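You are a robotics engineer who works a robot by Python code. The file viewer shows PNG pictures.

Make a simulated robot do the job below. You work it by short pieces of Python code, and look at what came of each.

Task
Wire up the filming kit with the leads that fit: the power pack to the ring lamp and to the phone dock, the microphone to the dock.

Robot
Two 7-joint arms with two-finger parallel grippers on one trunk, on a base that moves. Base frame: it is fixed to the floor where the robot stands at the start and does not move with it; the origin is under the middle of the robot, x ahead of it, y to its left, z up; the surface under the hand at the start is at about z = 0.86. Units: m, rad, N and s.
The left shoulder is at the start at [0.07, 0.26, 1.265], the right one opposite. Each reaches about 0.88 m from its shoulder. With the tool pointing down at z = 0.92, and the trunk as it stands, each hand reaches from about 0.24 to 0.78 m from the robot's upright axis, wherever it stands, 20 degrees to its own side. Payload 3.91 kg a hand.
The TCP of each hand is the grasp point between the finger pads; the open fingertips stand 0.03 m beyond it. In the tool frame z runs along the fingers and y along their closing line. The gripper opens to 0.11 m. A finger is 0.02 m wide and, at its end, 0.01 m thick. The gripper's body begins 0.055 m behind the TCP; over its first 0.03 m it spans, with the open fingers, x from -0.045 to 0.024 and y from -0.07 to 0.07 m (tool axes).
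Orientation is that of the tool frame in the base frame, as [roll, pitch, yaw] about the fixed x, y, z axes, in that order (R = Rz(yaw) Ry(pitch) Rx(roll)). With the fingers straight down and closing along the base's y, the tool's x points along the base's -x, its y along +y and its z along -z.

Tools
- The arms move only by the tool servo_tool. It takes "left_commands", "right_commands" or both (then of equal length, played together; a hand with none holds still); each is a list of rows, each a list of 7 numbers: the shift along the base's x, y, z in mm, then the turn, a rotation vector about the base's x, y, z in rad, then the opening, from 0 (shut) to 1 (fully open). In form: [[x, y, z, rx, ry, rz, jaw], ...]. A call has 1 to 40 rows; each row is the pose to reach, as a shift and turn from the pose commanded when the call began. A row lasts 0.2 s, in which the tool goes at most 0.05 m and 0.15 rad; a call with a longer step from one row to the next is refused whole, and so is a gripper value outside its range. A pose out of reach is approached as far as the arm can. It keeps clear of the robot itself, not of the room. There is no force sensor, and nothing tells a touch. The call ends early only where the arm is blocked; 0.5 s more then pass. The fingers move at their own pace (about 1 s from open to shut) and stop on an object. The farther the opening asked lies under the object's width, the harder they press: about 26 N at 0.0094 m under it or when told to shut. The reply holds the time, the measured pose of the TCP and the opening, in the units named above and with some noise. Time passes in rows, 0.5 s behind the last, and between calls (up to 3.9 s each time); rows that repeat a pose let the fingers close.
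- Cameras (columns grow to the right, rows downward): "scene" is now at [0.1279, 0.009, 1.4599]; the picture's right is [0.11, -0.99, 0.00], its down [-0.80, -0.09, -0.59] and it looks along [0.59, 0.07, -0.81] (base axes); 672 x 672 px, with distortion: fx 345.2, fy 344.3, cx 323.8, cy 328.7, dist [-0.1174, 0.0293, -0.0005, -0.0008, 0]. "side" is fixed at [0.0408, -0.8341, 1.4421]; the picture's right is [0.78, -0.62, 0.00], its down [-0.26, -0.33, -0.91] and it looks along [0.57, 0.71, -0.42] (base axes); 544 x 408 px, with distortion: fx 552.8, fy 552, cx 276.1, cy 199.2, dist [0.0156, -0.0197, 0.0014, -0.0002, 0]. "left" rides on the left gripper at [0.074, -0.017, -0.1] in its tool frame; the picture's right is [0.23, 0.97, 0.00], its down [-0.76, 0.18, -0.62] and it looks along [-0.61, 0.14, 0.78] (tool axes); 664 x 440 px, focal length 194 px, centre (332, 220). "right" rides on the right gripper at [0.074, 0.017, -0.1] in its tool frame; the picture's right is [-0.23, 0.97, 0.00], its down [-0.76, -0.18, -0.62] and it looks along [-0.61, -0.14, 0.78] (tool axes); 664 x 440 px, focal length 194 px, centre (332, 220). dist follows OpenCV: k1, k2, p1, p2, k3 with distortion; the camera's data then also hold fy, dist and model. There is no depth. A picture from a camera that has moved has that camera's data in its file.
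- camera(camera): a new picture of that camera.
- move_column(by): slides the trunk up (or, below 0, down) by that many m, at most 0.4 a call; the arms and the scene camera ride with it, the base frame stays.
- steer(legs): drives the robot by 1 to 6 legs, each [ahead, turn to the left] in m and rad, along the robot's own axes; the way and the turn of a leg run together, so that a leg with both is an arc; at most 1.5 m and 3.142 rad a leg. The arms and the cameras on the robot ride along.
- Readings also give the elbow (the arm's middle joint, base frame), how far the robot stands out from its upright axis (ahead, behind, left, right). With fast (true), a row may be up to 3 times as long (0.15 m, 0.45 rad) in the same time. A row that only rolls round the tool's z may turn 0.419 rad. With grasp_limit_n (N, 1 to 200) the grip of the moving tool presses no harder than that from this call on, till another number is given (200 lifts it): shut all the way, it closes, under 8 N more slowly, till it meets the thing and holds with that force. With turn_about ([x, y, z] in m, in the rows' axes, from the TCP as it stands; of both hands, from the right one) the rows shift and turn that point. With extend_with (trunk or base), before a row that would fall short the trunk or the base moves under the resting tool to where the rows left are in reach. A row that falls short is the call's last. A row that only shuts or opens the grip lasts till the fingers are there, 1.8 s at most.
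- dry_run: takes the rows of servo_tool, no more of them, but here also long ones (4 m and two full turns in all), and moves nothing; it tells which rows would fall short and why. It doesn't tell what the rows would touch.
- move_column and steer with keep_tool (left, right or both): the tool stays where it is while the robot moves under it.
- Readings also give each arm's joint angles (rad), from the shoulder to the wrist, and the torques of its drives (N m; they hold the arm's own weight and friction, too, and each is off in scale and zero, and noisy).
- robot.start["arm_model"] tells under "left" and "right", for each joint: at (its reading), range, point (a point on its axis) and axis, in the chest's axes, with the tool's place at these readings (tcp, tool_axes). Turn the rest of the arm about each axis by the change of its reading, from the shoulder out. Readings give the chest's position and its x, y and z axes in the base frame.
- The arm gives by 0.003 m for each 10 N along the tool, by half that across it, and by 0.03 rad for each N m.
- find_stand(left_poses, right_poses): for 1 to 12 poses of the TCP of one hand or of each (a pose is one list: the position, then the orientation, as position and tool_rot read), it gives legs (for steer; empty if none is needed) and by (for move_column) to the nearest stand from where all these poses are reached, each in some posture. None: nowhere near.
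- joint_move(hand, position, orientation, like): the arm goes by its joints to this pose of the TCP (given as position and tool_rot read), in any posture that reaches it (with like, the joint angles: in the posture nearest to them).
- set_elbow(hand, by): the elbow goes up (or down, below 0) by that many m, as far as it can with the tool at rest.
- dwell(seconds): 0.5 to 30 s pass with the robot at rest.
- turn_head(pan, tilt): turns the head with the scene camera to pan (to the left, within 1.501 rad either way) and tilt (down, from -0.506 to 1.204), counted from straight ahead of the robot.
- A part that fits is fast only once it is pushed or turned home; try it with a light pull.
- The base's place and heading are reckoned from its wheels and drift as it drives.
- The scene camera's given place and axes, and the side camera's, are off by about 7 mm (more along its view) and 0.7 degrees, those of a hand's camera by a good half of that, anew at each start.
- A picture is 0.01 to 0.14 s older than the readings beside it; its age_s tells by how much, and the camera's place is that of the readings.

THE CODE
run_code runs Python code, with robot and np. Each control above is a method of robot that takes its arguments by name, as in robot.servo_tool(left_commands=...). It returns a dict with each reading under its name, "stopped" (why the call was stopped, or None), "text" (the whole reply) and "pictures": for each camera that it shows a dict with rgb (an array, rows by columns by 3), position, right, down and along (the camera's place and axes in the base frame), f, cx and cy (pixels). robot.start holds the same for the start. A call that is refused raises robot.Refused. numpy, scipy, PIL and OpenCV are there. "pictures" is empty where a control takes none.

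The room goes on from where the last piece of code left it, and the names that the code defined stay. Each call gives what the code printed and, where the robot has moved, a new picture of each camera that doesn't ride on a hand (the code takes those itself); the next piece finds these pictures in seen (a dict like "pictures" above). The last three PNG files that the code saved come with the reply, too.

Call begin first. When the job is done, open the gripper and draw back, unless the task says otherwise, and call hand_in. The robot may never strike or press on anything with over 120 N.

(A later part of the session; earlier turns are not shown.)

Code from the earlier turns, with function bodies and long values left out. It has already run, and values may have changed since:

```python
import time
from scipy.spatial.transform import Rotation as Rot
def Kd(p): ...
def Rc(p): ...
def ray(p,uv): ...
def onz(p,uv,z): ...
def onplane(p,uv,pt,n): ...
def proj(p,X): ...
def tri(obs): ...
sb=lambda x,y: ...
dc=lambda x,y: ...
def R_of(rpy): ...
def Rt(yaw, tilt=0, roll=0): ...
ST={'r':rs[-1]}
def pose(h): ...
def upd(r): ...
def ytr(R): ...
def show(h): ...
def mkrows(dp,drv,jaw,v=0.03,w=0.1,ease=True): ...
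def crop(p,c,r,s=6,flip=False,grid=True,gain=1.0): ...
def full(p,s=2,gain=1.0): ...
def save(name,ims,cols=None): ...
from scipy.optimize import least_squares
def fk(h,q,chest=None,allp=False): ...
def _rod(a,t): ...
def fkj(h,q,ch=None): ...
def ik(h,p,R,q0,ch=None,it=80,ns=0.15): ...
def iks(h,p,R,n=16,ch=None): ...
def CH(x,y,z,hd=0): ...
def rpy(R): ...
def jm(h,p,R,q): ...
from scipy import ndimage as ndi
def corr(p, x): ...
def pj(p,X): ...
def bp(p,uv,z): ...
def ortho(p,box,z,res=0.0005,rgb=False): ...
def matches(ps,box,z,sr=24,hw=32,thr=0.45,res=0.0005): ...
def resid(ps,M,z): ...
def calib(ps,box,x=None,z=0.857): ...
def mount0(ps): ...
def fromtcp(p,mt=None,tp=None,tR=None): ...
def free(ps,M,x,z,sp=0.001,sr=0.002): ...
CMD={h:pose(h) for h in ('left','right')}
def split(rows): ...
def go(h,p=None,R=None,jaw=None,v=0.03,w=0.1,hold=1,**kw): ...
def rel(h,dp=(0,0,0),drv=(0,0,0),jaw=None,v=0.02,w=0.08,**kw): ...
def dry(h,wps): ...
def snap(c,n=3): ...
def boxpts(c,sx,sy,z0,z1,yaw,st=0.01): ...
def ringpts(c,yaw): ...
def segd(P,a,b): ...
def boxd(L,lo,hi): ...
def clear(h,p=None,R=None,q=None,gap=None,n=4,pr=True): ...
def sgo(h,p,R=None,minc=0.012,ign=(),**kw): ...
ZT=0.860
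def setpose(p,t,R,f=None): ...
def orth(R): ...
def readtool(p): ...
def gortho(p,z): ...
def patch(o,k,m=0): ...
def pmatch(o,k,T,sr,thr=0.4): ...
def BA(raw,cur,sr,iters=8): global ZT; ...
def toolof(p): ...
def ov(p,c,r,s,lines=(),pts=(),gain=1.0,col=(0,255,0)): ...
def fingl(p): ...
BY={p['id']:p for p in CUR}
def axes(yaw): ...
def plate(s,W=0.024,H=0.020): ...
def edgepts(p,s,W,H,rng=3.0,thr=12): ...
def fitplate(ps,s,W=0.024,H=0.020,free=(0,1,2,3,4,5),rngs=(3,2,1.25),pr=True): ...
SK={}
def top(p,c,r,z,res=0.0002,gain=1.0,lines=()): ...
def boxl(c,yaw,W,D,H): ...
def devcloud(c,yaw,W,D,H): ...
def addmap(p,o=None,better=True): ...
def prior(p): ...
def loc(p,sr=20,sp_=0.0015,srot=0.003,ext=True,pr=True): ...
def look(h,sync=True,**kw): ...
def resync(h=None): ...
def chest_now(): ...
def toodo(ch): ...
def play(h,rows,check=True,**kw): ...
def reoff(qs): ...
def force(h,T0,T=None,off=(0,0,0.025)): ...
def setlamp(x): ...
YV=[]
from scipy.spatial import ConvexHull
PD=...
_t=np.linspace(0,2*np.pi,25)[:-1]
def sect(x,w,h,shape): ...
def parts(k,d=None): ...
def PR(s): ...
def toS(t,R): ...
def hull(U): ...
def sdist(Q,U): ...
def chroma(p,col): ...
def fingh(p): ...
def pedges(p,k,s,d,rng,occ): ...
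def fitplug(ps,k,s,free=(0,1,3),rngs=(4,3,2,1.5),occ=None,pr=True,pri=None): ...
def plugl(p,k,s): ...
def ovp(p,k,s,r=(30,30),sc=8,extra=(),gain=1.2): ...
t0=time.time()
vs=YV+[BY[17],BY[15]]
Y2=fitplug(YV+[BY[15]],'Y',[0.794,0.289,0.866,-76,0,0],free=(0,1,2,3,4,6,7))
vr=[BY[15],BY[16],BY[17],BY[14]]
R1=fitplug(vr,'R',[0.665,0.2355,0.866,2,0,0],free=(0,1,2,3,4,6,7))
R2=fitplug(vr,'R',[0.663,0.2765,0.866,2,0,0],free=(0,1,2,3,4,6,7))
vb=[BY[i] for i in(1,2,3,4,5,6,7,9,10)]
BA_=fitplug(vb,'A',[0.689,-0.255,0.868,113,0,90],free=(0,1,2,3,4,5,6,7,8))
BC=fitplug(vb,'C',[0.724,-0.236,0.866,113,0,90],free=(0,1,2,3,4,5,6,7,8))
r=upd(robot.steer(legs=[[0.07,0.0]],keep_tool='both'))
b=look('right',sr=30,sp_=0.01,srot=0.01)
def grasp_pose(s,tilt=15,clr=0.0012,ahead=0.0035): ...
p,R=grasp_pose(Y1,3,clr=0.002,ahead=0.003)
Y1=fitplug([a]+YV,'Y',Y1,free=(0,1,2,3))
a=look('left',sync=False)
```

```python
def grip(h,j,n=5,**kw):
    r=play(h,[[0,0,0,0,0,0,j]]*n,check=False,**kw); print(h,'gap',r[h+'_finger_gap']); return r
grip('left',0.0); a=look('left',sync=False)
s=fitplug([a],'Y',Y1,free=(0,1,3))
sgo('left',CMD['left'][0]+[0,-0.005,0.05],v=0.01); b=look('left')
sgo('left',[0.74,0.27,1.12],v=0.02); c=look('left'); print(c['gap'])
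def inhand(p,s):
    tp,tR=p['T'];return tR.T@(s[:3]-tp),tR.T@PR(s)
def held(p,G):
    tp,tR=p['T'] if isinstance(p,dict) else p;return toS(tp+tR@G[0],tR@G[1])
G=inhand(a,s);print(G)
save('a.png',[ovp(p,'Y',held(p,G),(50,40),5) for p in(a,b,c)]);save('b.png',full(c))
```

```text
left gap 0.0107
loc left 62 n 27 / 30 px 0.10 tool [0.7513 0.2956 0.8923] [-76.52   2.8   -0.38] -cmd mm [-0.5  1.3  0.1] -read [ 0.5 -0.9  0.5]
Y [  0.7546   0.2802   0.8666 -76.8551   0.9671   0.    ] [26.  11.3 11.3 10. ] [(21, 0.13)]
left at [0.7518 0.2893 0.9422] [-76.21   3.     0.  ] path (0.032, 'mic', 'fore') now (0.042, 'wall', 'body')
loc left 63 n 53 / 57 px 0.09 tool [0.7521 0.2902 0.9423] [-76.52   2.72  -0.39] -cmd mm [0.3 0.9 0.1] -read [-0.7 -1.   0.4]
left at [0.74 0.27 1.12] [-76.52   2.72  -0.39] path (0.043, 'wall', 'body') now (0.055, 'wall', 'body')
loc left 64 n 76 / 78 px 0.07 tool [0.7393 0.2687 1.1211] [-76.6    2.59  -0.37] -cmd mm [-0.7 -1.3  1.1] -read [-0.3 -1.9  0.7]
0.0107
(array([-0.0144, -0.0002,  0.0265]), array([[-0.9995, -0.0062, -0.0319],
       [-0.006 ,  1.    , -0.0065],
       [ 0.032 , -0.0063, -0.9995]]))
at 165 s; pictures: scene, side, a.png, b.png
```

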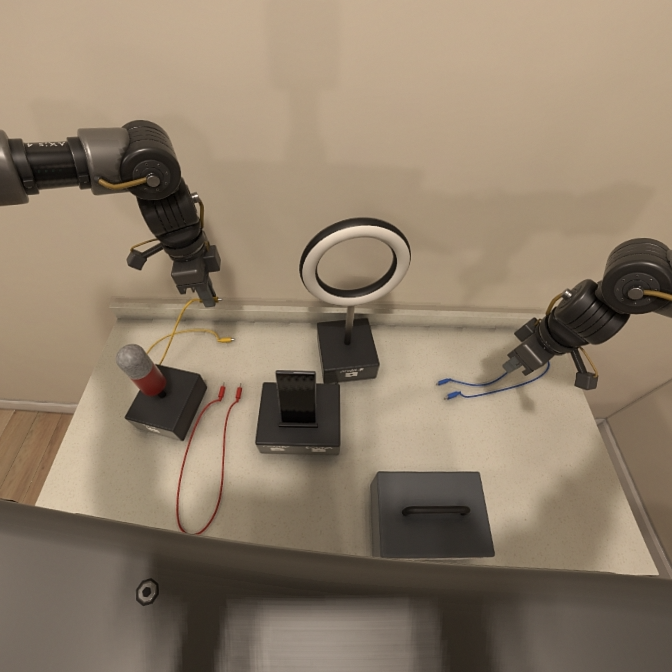

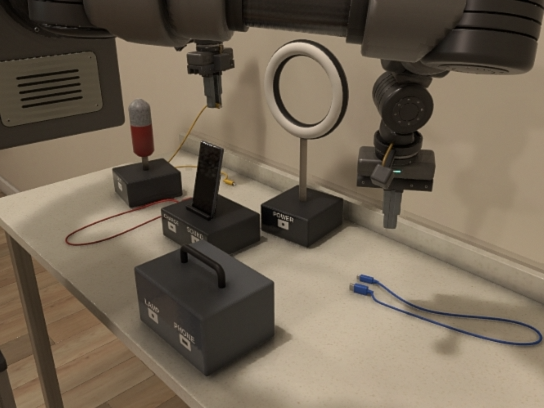

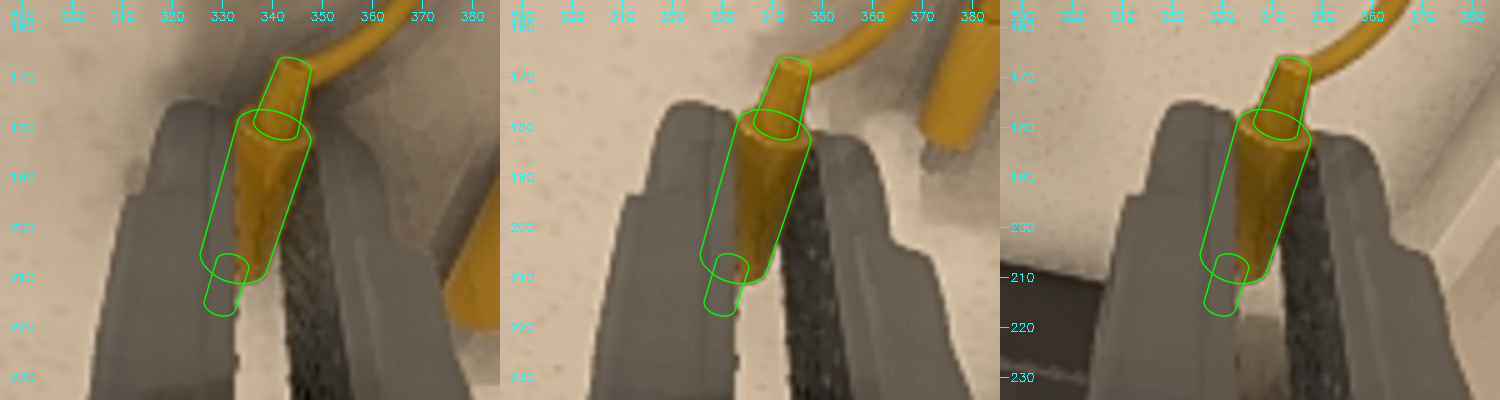

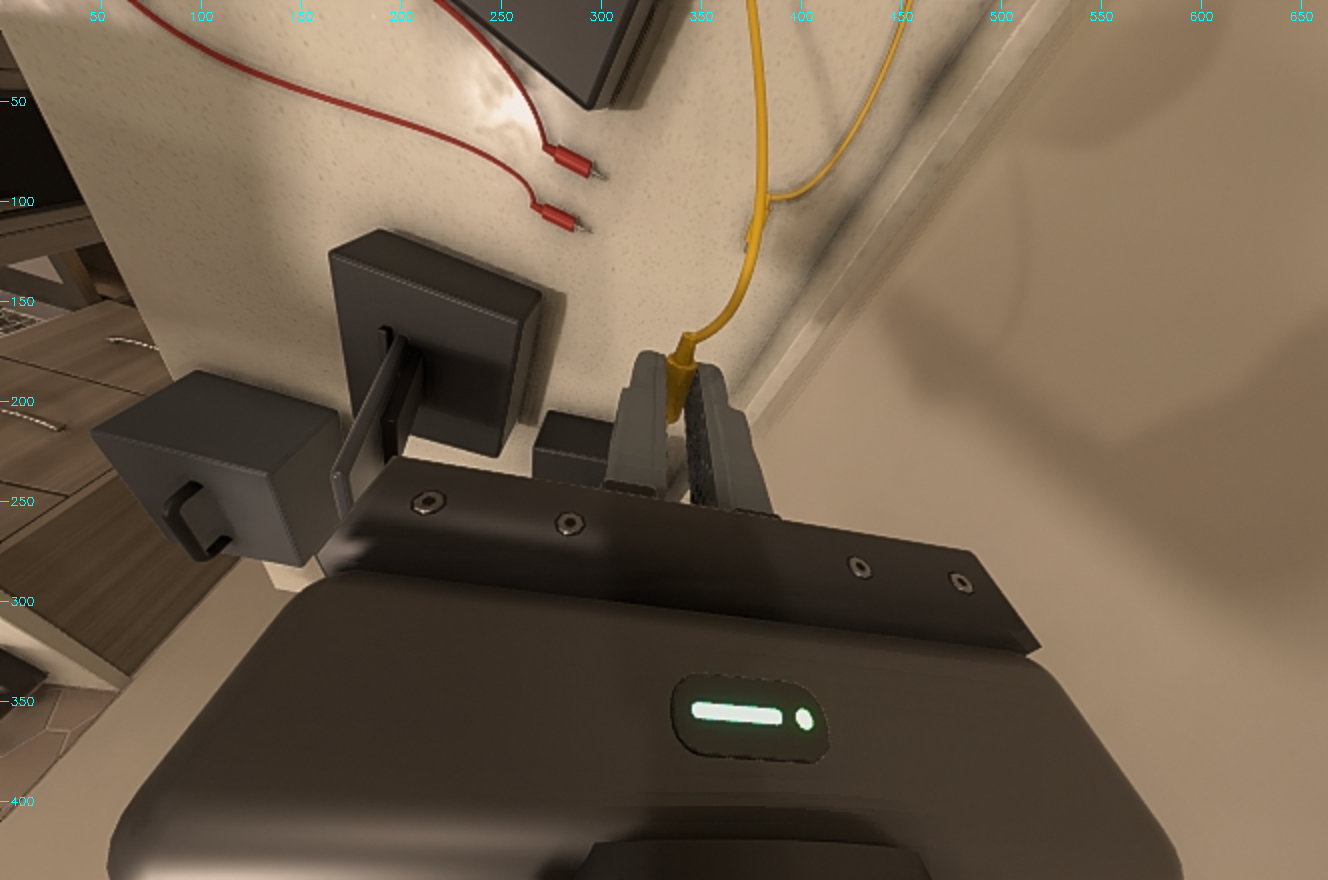

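```python
W=[([0.75,0.28,1.32],Rt(-70,20)),([0.75,0.27,1.50],Rt(-60,50)),([0.73,0.25,1.66],Rt(-50,75))]
print(dry('left',W))
for p,R in W[:2]:
    sgo('left',p,R,v=0.02,w=0.06); show('left')
sgo('left',*W[2],v=0.015,w=0.05); show('left')
```

```text
every row is in reach
left at [0.75 0.28 1.32] [-70.  20.   0.] path (0.046, 'wall', 'body') now (0.046, 'wall', 'body')
left [0.749  0.2827 1.3203] ytr [-70.04  20.17  -0.14] gap 0.0107 q [2.073, 0.787, -1.859, 1.698, -1.237, 0.459, 1.351] elb [0.5169, 0.508, 1.5488]
left at [0.75 0.27 1.5 ] [-60.  50.   0.] path (0.048, 'wall', 'body') now (0.088, 'wall', 'body')
left [0.748  0.2727 1.4984] ytr [-59.74  50.54  -0.24] gap 0.0107 q [2.19, 0.981, -1.593, 1.714, -1.047, 0.559, 1.651] elb [0.4541, 0.5567, 1.552]
left at [0.73 0.25 1.66] [-50.  75.   0.] path (0.099, 'wall', 'body') now (0.198, 'wall', 'fing')
left [0.728  0.2518 1.6589] ytr [-49.83  75.57  -0.19] gap 0.0107 q [2.246, 1.023, -1.36, 1.777, -0.86, 0.347, 1.997] elb [0.4306, 0.5656, 1.5585]
at 180 s; pictures: scene, side
```

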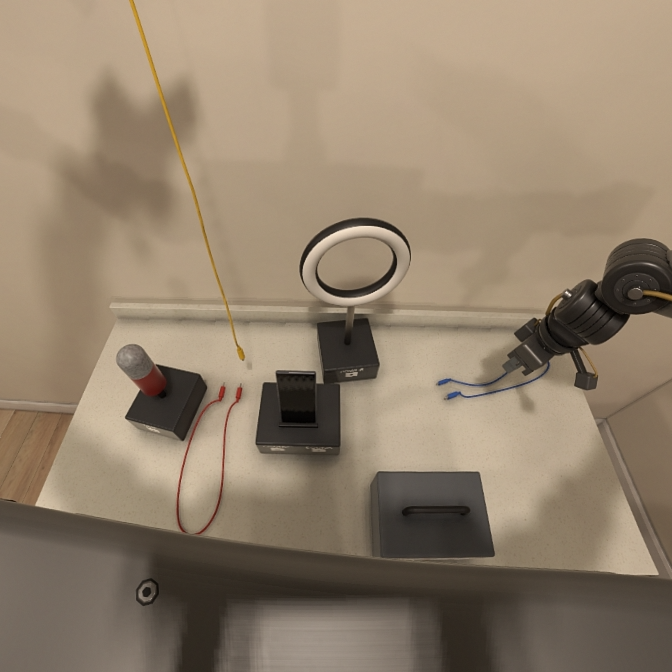

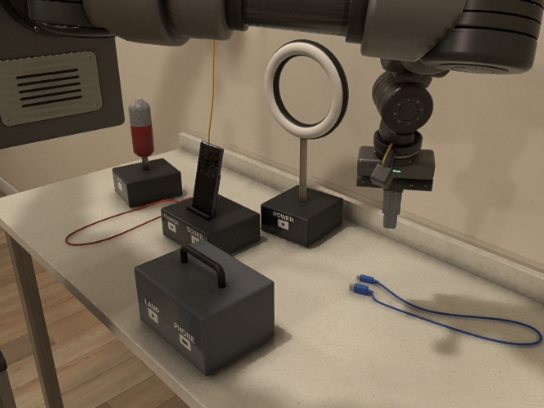

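```python
def colmask(p,col):
    a=p['rgb'].astype(float);R_,G_,B_=a[...,0],a[...,1],a[...,2]
    return {'y':(B_<0.45*R_)&(G_>0.55*R_)&(R_>90),'r':(G_<0.5*R_)&(R_>70),'b':(B_>R_*1.25)&(B_>50)}[col]
s=snap('scene');tp,tR=CMD['left'];tail=tp+tR@(G[0]+G[1]@[-0.036,0,0]);print(tail)
print(onplane(s,(242,361),tail,[1,0,0]))
W=[([0.70,0.24,1.76],Rt(-50,82)),([0.665,0.20,1.77],Rt(-50,82)),([0.66,-0.06,1.77],Rt(-50,82))]
print(dry('left',W))
sgo('left',*W[0],v=0.012,w=0.05)
sgo('left',*W[1],v=0.008,w=0.05); show('left')
```

```text
[0.7421 0.2355 1.6327]
[0.7421 0.2668 0.8534]
every row is in reach
left at [0.7  0.24 1.76] [-50.  82.   0.] path (0.219, 'wall', 'fing') now (0.298, 'wall', 'body')
left at [0.665 0.2   1.77 ] [-50.  82.   0.] path (0.312, 'wall', 'body') now (0.327, 'wall', 'body')
left [0.6636 0.2007 1.7684] ytr [-49.91  82.51  -0.12] gap 0.0107 q [2.442, 0.901, -1.29, 1.744, -0.906, 0.309, 2.204] elb [0.4192, 0.5381, 1.6156]
at 190 s; pictures: scene, side
```

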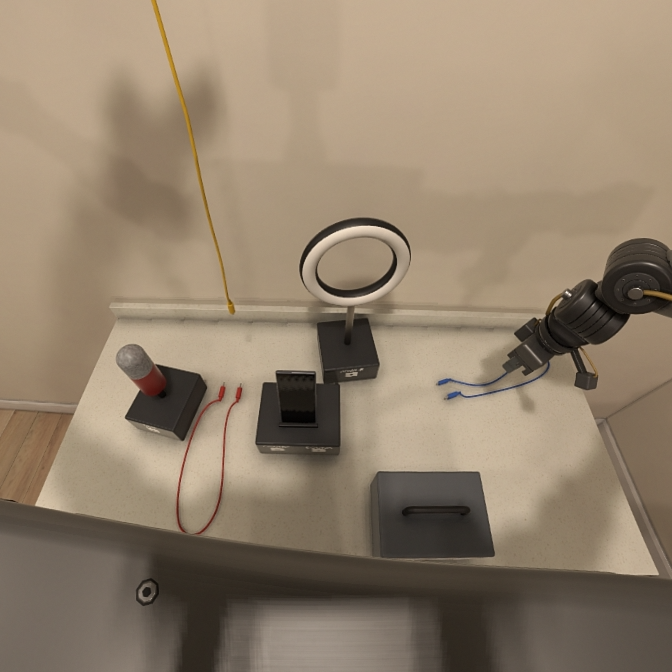

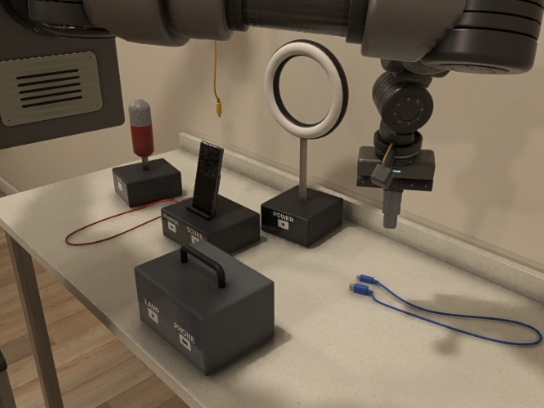

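```python
def lowplug():
    s=snap('scene',1);d=snap('side',1);o=[]
    for p in(s,d):
        m=colmask(p,'y');m=ndi.binary_opening(m,np.ones((3,3)));lab,nl=ndi.label(m)
        o.append([ (np.round(ndi.center_of_mass(lab==i)[::-1],1),int((lab==i).sum())) for i in range(1,nl+1) if (lab==i).sum()>12])
    return s,d,o
print(tri([(seen['scene'],(232,314)),(seen['side'],(220,117))]))
upd(robot.dwell(seconds=3))
s,d,o=lowplug();print(o)
```

```text
(array([0.7265, 0.2403, 1.0701]), [array([ 0.2, -0.4]), array([-0.3,  0.2])])
[[(array([182.9,  94.9]), 828), (array([211. , 206.9]), 34), (array([658.4, 294.3]), 105), (array([239.8, 316.7]), 75)], [(array([216.1, 111.2]), 57)]]
at 196 s; pictures: scene, side
```

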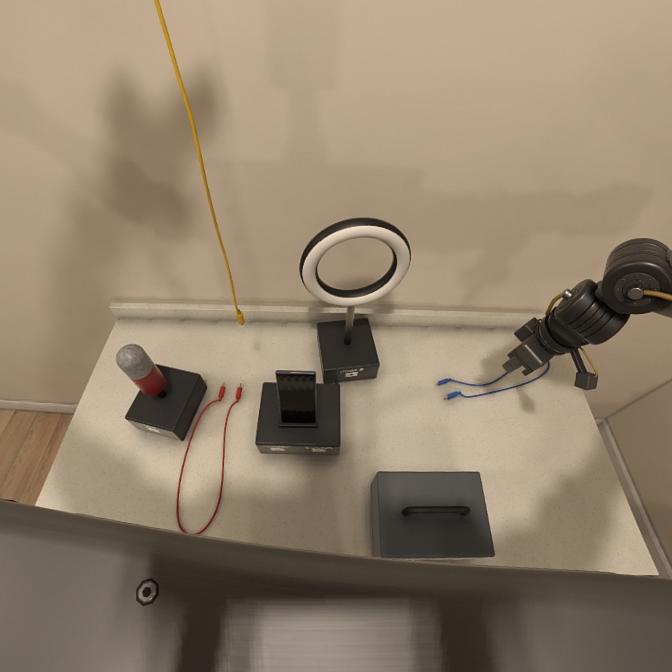

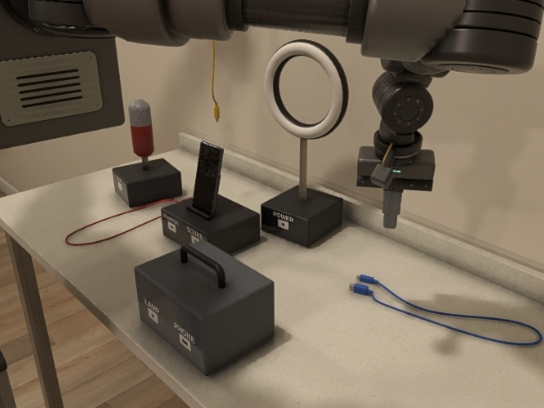

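```python
sgo('left',[0.63,0.20,1.81],Rt(-50,85),v=0.008)
r=upd(robot.steer(legs=[[-0.15,0.0]],keep_tool='left')); print(r['robot x, y, heading'],r['chest position']); resync()
b=look('right',sr=30,sp_=0.01,srot=0.01);reoff([b]);resync('left');show('left')
print(dry('left',[([0.61,-0.09,1.81],Rt(-55,85)),([0.63,-0.11,1.56],Rt(-55,60))]))
sgo('left',[0.61,-0.09,1.81],Rt(-55,85),v=0.009); show('left')
```

```text
left at [0.63 0.2  1.81] [-50.  85.   0.] path (0.352, 'wall', 'body') now (0.372, 'mic', 'upper')
[0.0383, -0.0005, -0.001] [0.0414, -0.0021, 1.4142]
loc right 68 n 125 / 127 px 0.05 tool [ 0.5302 -0.3314  1.0584] [40.27 10.4  -0.19] -cmd mm [-1.3  0.9 -0.6] -read [-0.2  0.3 -0.6]
offs [-0.0001 -0.0004  0.    ] 0.025468549335932573
left [0.6304 0.2026 1.8077] ytr [-49.68  85.54   0.03] gap 0.0107 q [2.372, 0.7, -1.384, 1.272, -0.808, 0.405, 1.929] elb [0.3203, 0.4798, 1.6385]
every row is in reach
left at [ 0.61 -0.09  1.81] [-55.  85.   0.] path (0.377, 'wall', 'body') now (0.399, 'wall', 'body')
left [ 0.6083 -0.0914  1.8114] ytr [-54.79  84.91   0.  ] gap 0.0107 q [2.36, 0.166, -1.335, 1.14, -0.724, 0.117, 2.112] elb [0.3743, 0.2925, 1.6871]
at 212 s; pictures: scene, side
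```

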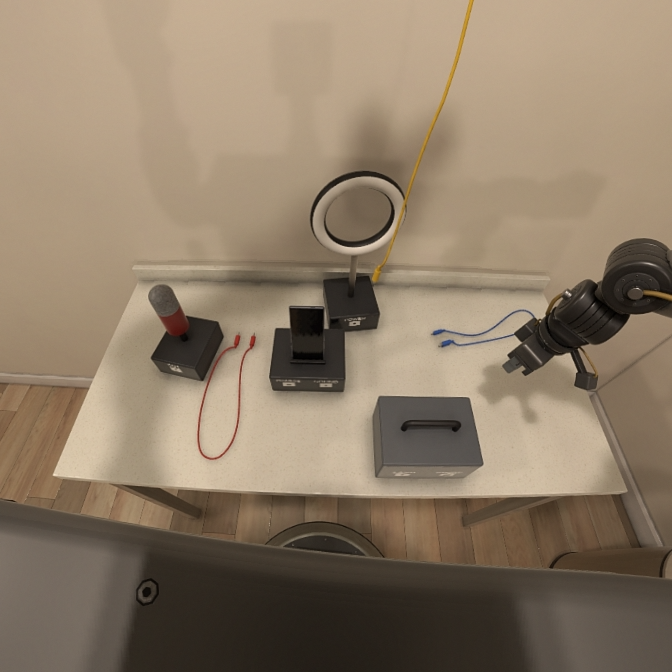

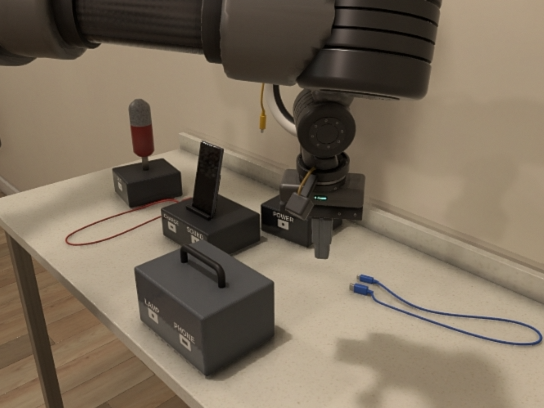

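```python
print(tri([(seen['scene'],(375,283)),(seen['side'],(262,133))]))
sgo('left',[0.615,-0.105,1.60],Rt(-55,68),v=0.012,w=0.04); show('left')
tp,tR=CMD['left'];print('tail',tp+tR@(G[0]+G[1]@[-0.036,0,0]))
upd(robot.dwell(seconds=8))
for i in range(4):
    upd(robot.dwell(seconds=0.5));s,d,o=lowplug();print([x for x in o[0] if 280<x[0][1]<420 and x[0][0]<480],o[1])
```

```text
(array([ 0.6427, -0.0386,  1.1204]), [array([-0.4,  1.1]), array([ 0.8, -0.9])])
left at [ 0.615 -0.105  1.6  ] [-55.  68.   0.] path (0.278, 'wall', 'body') now (0.278, 'wall', 'body')
left [ 0.6156 -0.1037  1.6016] ytr [-54.86  68.13   0.16] gap 0.0107 q [2.164, 0.225, -1.436, 1.548, -0.789, -0.042, 2.21] elb [0.419, 0.3146, 1.6273]
tail [ 0.6238 -0.1176  1.5706]
[(array([387.6, 343.6]), 41)] [(array([280. , 236.4]), 89)]
[(array([387.7, 343.5]), 42)] [(array([279.9, 236.3]), 88)]
[(array([387.7, 343.5]), 42)] [(array([279.9, 236.4]), 87)]
[(array([387.7, 343.5]), 42)] [(array([279.8, 236.4]), 87)]
at 232 s; pictures: scene, side
```

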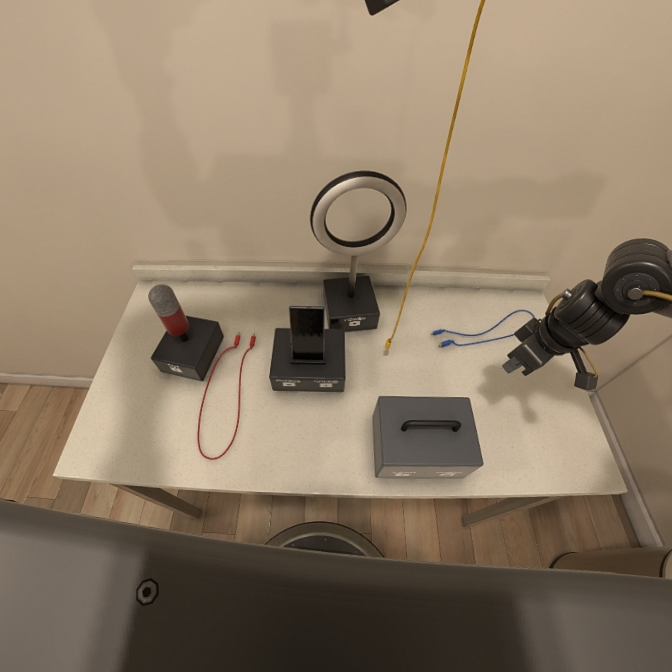

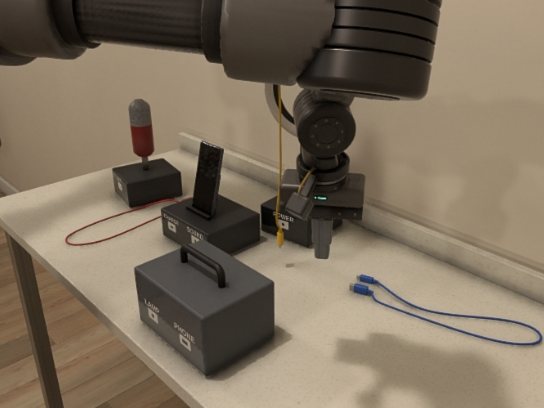

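```python
print(tri([(s,(387.7,343.5)),(d,(279.8,236.4))]))
def tailgo(h,G,T,R,**kw):
    return sgo(h,np.array(T)-R@(G[0]+G[1]@[-0.036,0,0]),R,**kw)
tailgo('left',G,[0.655,-0.12,1.55],Rt(-55,64),v=0.005,w=0.04)
tailgo('left',G,[0.645,-0.118,1.525],Rt(-55,62),v=0.005,w=0.04)
tailgo('left',G,[0.55,-0.085,1.44],Rt(-55,50),v=0.010,w=0.04); show('left')
```

```text
(array([ 0.6414, -0.0932,  0.9215]), [array([-0.1,  0.4]), array([ 0.4, -0.3])])
left at [ 0.6474 -0.1091  1.5804] [-55.  64.   0.] path (0.242, 'wall', 'fing') now (0.242, 'wall', 'fing')
left at [ 0.638  -0.108   1.5559] [-55.  62.   0.] path (0.242, 'wall', 'fing') now (0.243, 'wall', 'body')
left at [ 0.5468 -0.0804  1.4728] [-55.  50.   0.] path (0.254, 'wall', 'body') now (0.26, 'ring', 'fing')
left [ 0.5457 -0.0812  1.4734] ytr [-55.07  49.73  -0.17] gap 0.0107 q [2.152, 0.239, -1.499, 1.857, -0.965, -0.023, 2.438] elb [0.4205, 0.3211, 1.622]
at 241 s; pictures: scene, side
```

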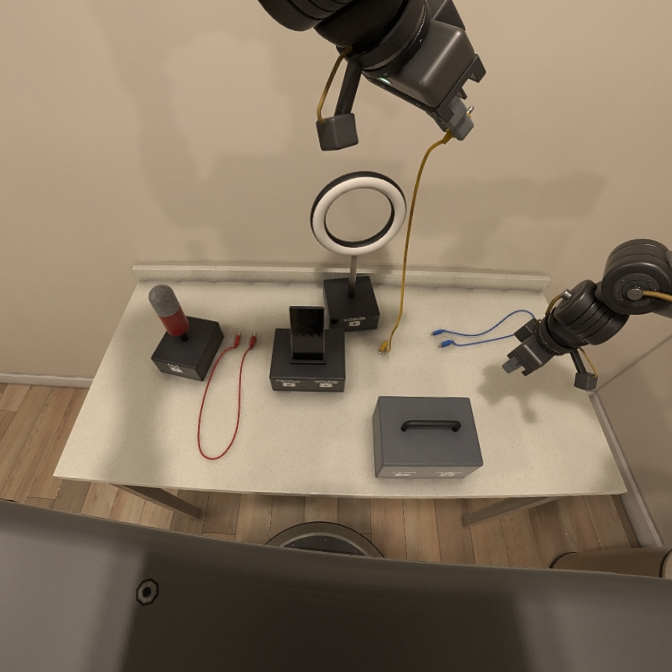

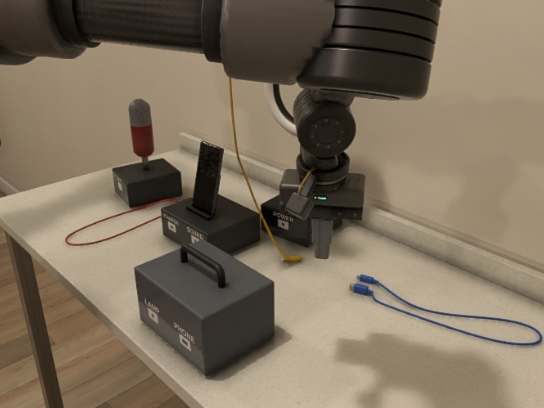

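```python
tailgo('left',G,[0.49,-0.04,1.33],Rt(-55,35),v=0.012,w=0.04); show('left')
tailgo('left',G,[0.44,0.0,1.20],Rt(-60,20),v=0.012,w=0.04); show('left')
a=look('left'); save('a.png',full(a))
```

```text
left at [ 0.4918 -0.0425  1.3631] [-55.  35.   0.] path (0.25, 'ring', 'body') now (0.25, 'ring', 'body')
left [ 0.4907 -0.0438  1.3625] ytr [-54.86  34.84   0.17] gap 0.0107 q [2.103, 0.222, -1.581, 2.089, -1.056, -0.014, 2.604] elb [0.434, 0.3108, 1.6067]
left at [ 0.4458 -0.01    1.2311] [-60.  20.   0.] path (0.193, 'phone', 'fing') now (0.193, 'phone', 'fing')
left [ 0.4453 -0.0102  1.2318] ytr [-60.13  19.71   0.19] gap 0.0107 q [1.934, 0.145, -1.728, 2.196, -1.096, -0.065, 2.592] elb [0.4671, 0.2825, 1.5419]
loc left 77 n 11 / 11 px 0.06 tool [ 0.4448 -0.0098  1.232 ] [-60.21  19.72   0.21] -cmd mm [-1.   0.3  0.9] -read [-0.2  0.2  0. ]
at 248 s; pictures: scene, side, a.png
```

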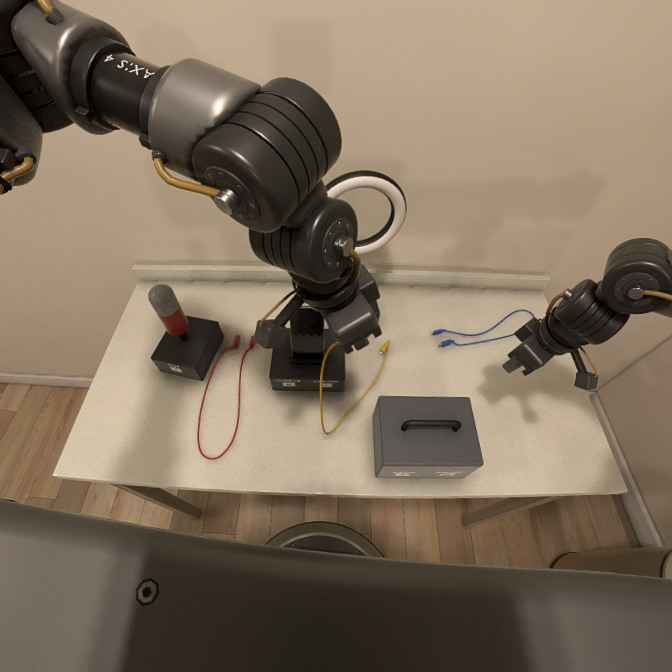

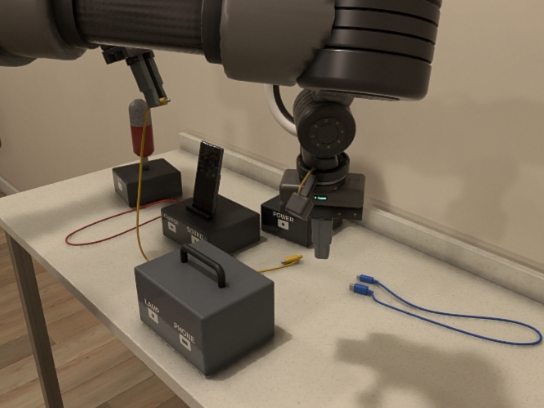

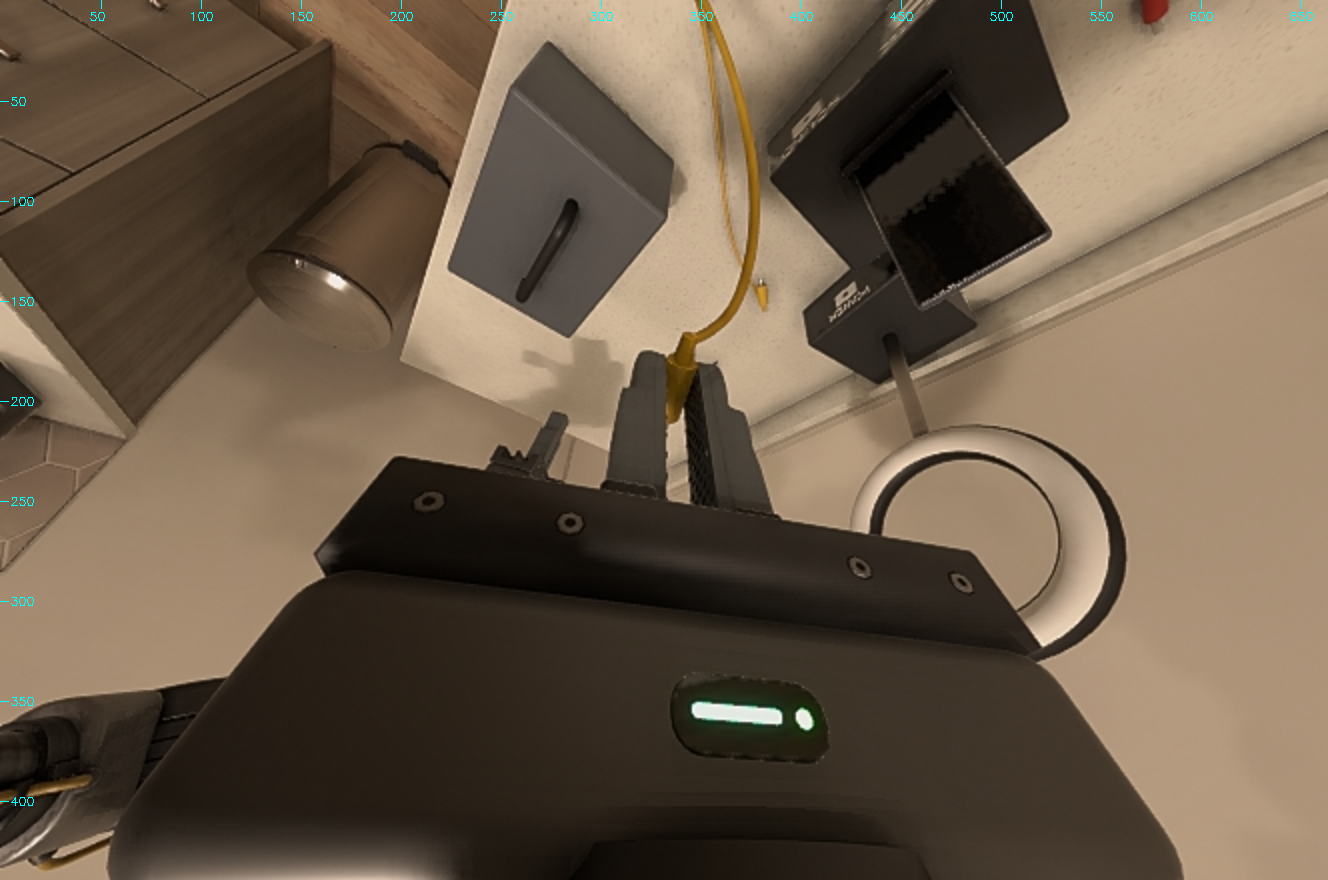

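```python
s=snap('scene');d=snap('side');b=look('right')
save('a.png',[crop(a,(377,142),25,10),crop(s,(383,350),25,10),crop(d,(288,262),25,10),crop(b,pj(b,[0.64,-0.09,0.866])[0][0],25,10)],2)
```

```text
loc right 80 n 133 / 135 px 0.04 tool [ 0.5296 -0.3317  1.0586] [40.27 10.43 -0.21] -cmd mm [-0.6 -0.2  0.2] -read [ 0.6 -1.  -0. ]
at 248 s; pictures: a.png
```

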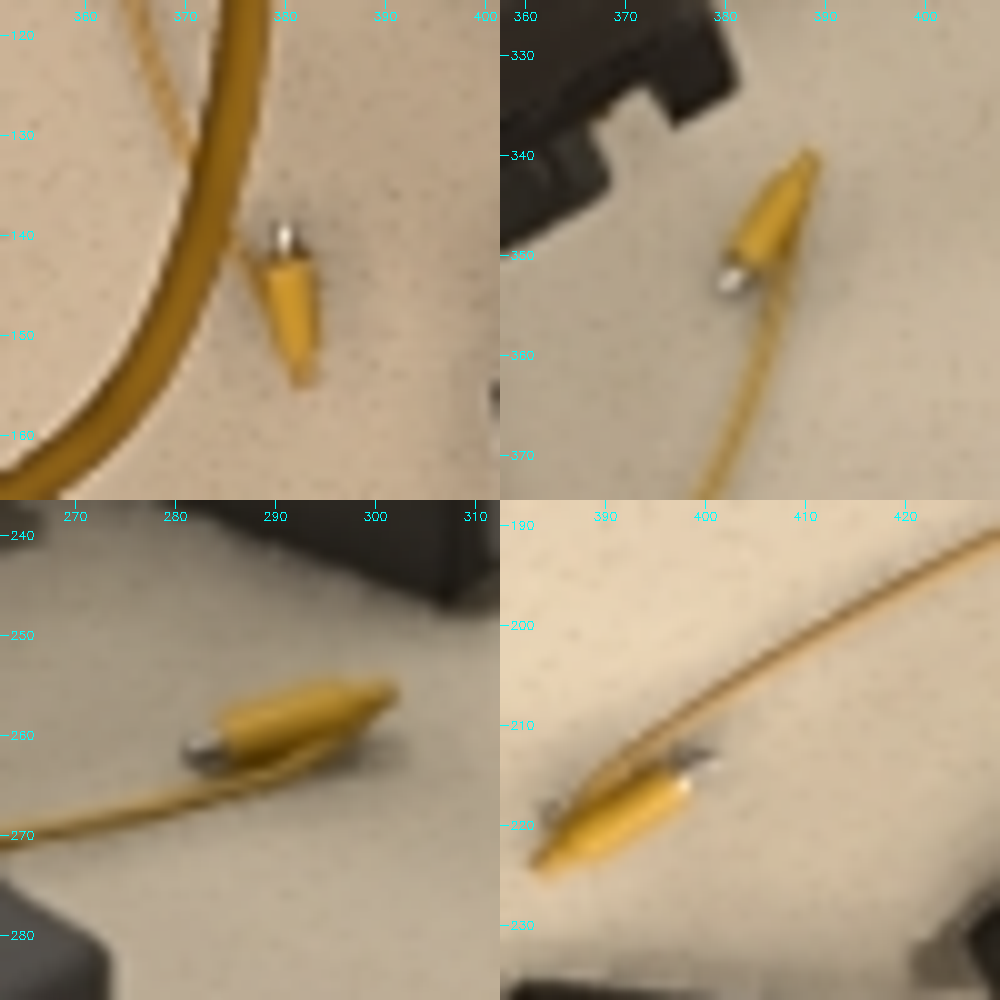

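```python
tailgo('left',G,[0.55,-0.07,1.38],Rt(-55,42),v=0.012,w=0.04)
tailgo('left',G,[0.65,-0.125,1.50],Rt(-55,58),v=0.012,w=0.04)
tailgo('left',G,[0.665,-0.135,1.54],Rt(-55,62),v=0.005,w=0.04)
upd(robot.dwell(seconds=3));s1=snap('side')
tailgo('left',G,[0.58,-0.105,1.522],Rt(-55,60),v=0.006,w=0.04);s2=snap('side')
tailgo('left',G,[0.52,-0.085,1.485],Rt(-55,55),v=0.006,w=0.04);s3=snap('side');s4=snap('scene')
save('a.png',[crop(q,(288,245),(40,35),6) for q in(s1,s2,s3)]+[crop(s4,(388,345),(40,35),6)],2)
```

```text
left at [ 0.5495 -0.0692  1.4132] [-55.  42.   0.] path (0.2, 'phone', 'fing') now (0.223, 'ring', 'fing')
left at [ 0.6443 -0.1168  1.5317] [-55.  58.   0.] path (0.222, 'ring', 'fing') now (0.232, 'wall', 'body')
left at [ 0.658  -0.125   1.5709] [-55.  62.   0.] path (0.23, 'wall', 'fing') now (0.23, 'wall', 'fing')
left at [ 0.5736 -0.0959  1.5533] [-55.  60.   0.] path (0.248, 'wall', 'fing') now (0.304, 'wall', 'body')
left at [ 0.5152 -0.0781  1.5172] [-55.  55.   0.] path (0.306, 'ring', 'fing') now (0.311, 'ring', 'fing')
at 274 s; pictures: scene, side, a.png
```

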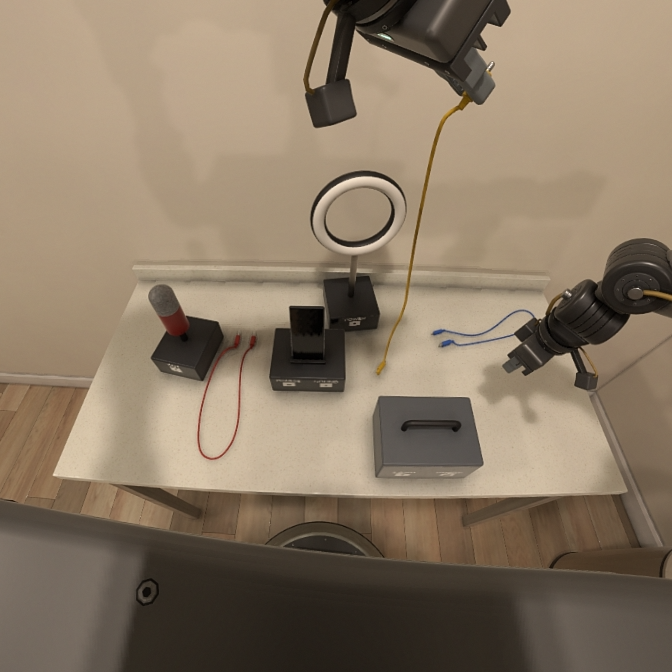

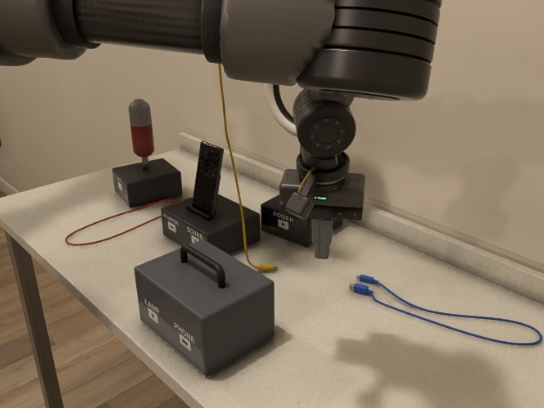

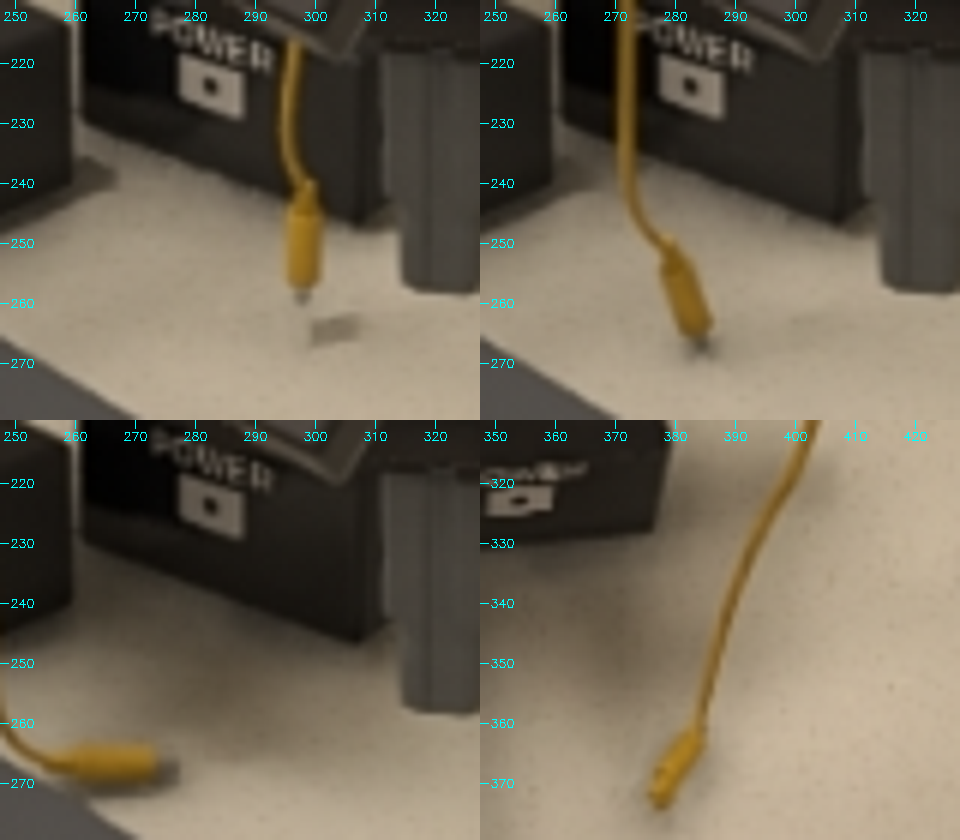

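```python
tailgo('left',G,[0.47,-0.04,1.38],Rt(-55,40),v=0.012,w=0.04)
tailgo('left',G,[0.43,0.04,1.24],Rt(-60,22),v=0.012,w=0.04)
tailgo('left',G,[0.41,0.16,1.08],Rt(-60,10),v=0.012,w=0.04); a=look('left')
sgo('right',[0.60,-0.17,1.04],Rt(0,10),jaw=0.5); b=look('right')
save('a.png',[crop(p,(332,140),(332,140),2) for p in(a,b)],1)
```

```text
left at [ 0.4701 -0.0402  1.4132] [-55.  40.   0.] path (0.288, 'ring', 'fing') now (0.288, 'ring', 'fing')
left at [0.4353 0.0309 1.2715] [-60.  22.  -0.] path (0.222, 'phone', 'fing') now (0.222, 'phone', 'fing')
left at [0.4184 0.1455 1.1087] [-60.  10.   0.] path (0.136, 'phone', 'body') now (0.136, 'phone', 'body')
loc left 85 n 76 / 77 px 0.05 tool [0.4176 0.1454 1.1084] [-60.01  10.29   0.02] -cmd mm [-0.9 -0.1 -0.2] -read [-0.6  0.4 -0.5]
right at [ 0.6  -0.17  1.04] [-0. 10.  0.] path (0.057, 'pack', 'fing') now (0.115, 'pack', 'fing')
loc right 86 n 156 / 157 px 0.06 tool [ 0.5995 -0.1692  1.0408] [-0.    9.74  0.11] -cmd mm [-0.5  0.8  0.8] -read [-1.2 -1.   0.1]
at 292 s; pictures: scene, side, a.png
```

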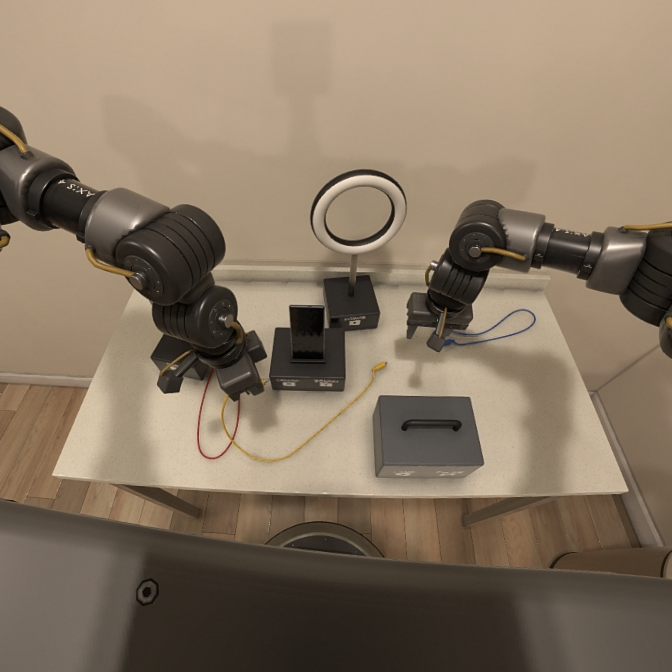

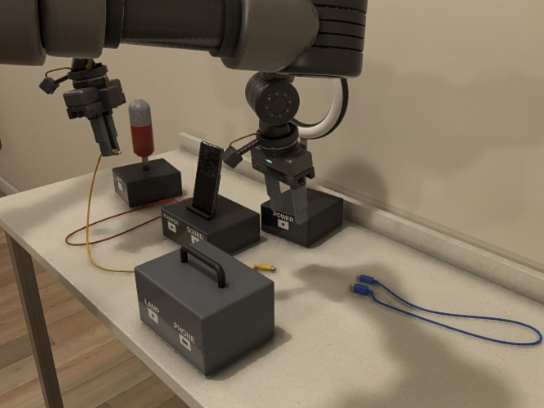

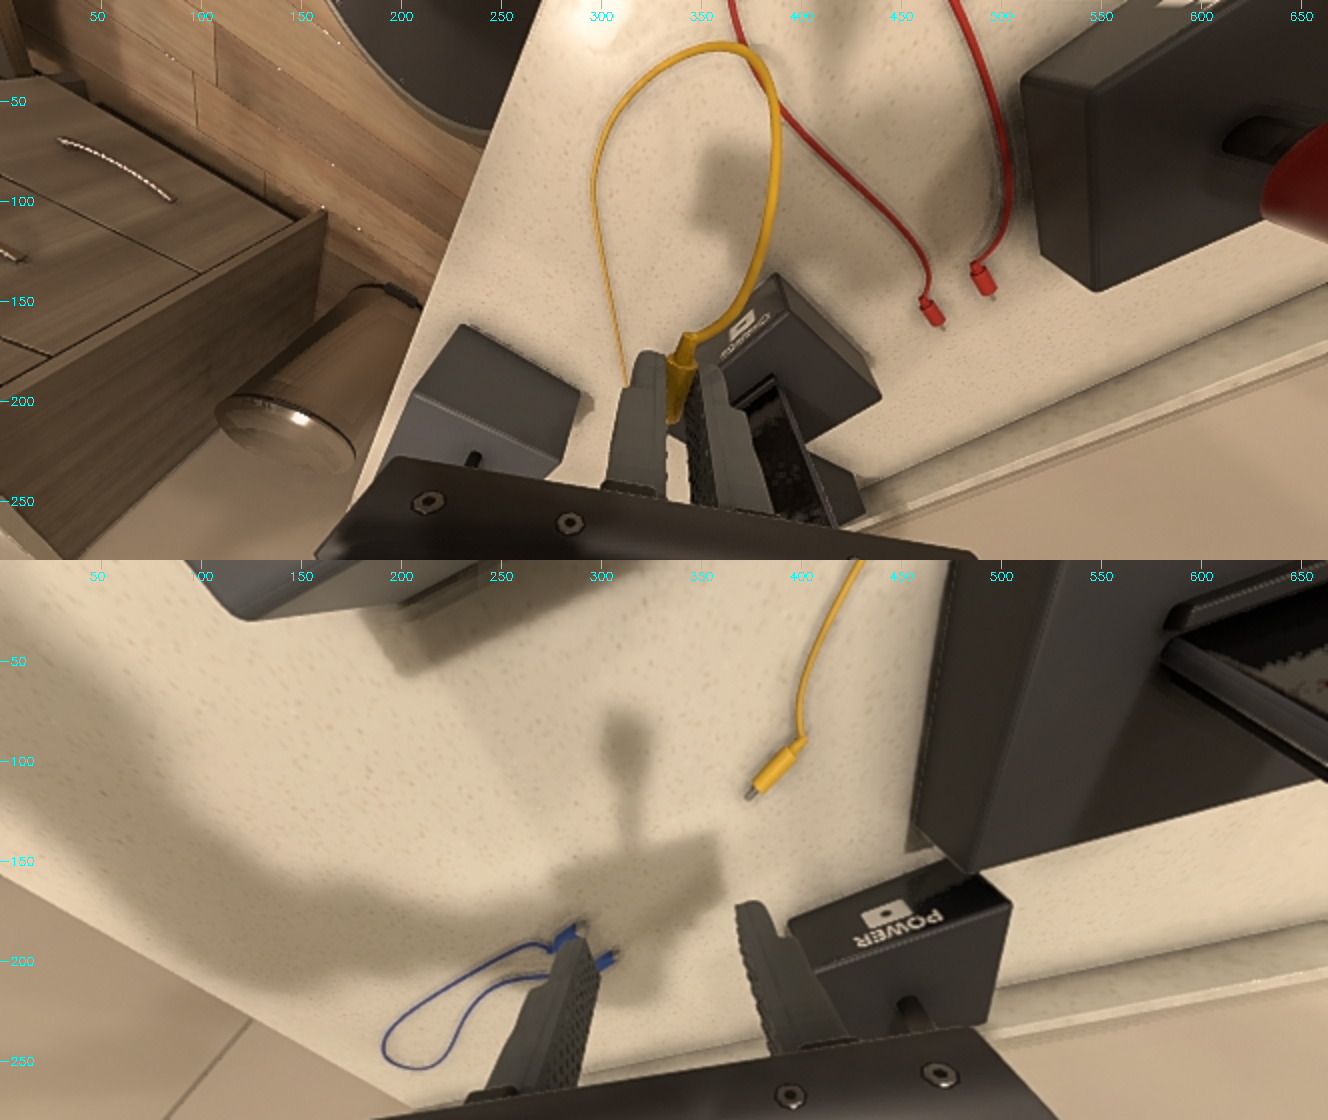

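```python
def seed(p,uv_sh,uv_tail,z=0.866,roll=0):
    A=onz(p,uv_sh,z);B=onz(p,uv_tail,z);return np.r_[A,np.degrees(np.arctan2(*(A-B)[1::-1])),0,roll]
Y2=fitplug([b],'Y',seed(b,(378,113),(401,89)),free=(0,1,3))
PV=[b,BY[52]]
sgo('right',[0.63,-0.09,0.98],Rt(15,15)); c=look('right')
sgo('right',[0.645,-0.06,0.96],Rt(0,15)); d=look('right')
PV+=[c,d]
SK['POWER']=fitplate(PV,SK['POWER'],0.028,0.018,free=(0,1,2,3))
Y2=fitplug([b,c,d],'Y',Y2,free=(0,1,2,3,4))
show('right')
for tl in (15,10):
    p,R=grasp_pose(Y2,tl);print(dry('right',[(p+[0,0,0.06],R),(p,R)]));q=ik('right',p,R,ST['r']['right_joint angles'],it=15,ns=0)[0];clear('right',p,R,q,0.028)
save('a.png',[ovp(q,'Y',Y2) for q in(b,c,d)]+[ov(q,pj(q,SK['POWER'][:3])[0][0],30,8,[plate(SK['POWER'],0.028,0.018)],[SK['POWER'][:3]]) for q in(b,c,d)],3)
```

```text
Y [  0.6155  -0.1043   0.866  -54.1594   0.       0.    ] [26.  11.3 11.3 10. ] [(89, 0.14)]
right at [ 0.63 -0.09  0.98] [15. 15.  0.] path (0.046, 'dock', 'fing') now (0.046, 'dock', 'fing')
loc right 87 n 96 / 97 px 0.10 tool [ 0.6305 -0.0905  0.9799] [14.87 14.79 -0.21] -cmd mm [ 0.5 -0.5 -0.1] -read [-0.3  0.1  0.7]
right at [ 0.645 -0.06   0.96 ] [-0. 15.  0.] path (0.013, 'dock', 'fing') now (0.013, 'dock', 'fing')
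loc right 88 n 84 / 86 px 0.09 tool [ 0.6446 -0.0607  0.9604] [ 0.1  15.51 -0.19] -cmd mm [-0.4 -0.7  0.4] -read [-0.6 -0.1 -0.1]
[ 0.7098 -0.0246  0.9002 14.1017  0.028   0.018 ] [(42, 0.15), (55, 0.15), (12, 0.13), (22, 0.12)]
Y [  0.6156  -0.1045   0.8662 -54.3687   0.5431   0.    ] [26.  11.3 11.3 10. ] [(88, 0.14), (107, 0.12), (118, 0.05)]
right [ 0.6459 -0.0598  0.9608] ytr [ 0.22 15.53 -0.14] gap 0.0554 q [1.281, 0.066, -1.782, 1.105, -1.091, -0.389, 2.571] elb [0.473, -0.2539, 1.3003]
every row is in reach
clear right [(0.012, 'dock', 'body'), (0.012, 'phone', 'cam'), (0.04, 'pack', 'body'), (0.047, 'lamp', 'body')]
every row is in reach
clear right [(0.017, 'phone', 'cam'), (0.018, 'dock', 'body'), (0.043, 'lamp', 'body'), (0.045, 'pack', 'body')]
at 295 s; pictures: scene, side, a.png
```

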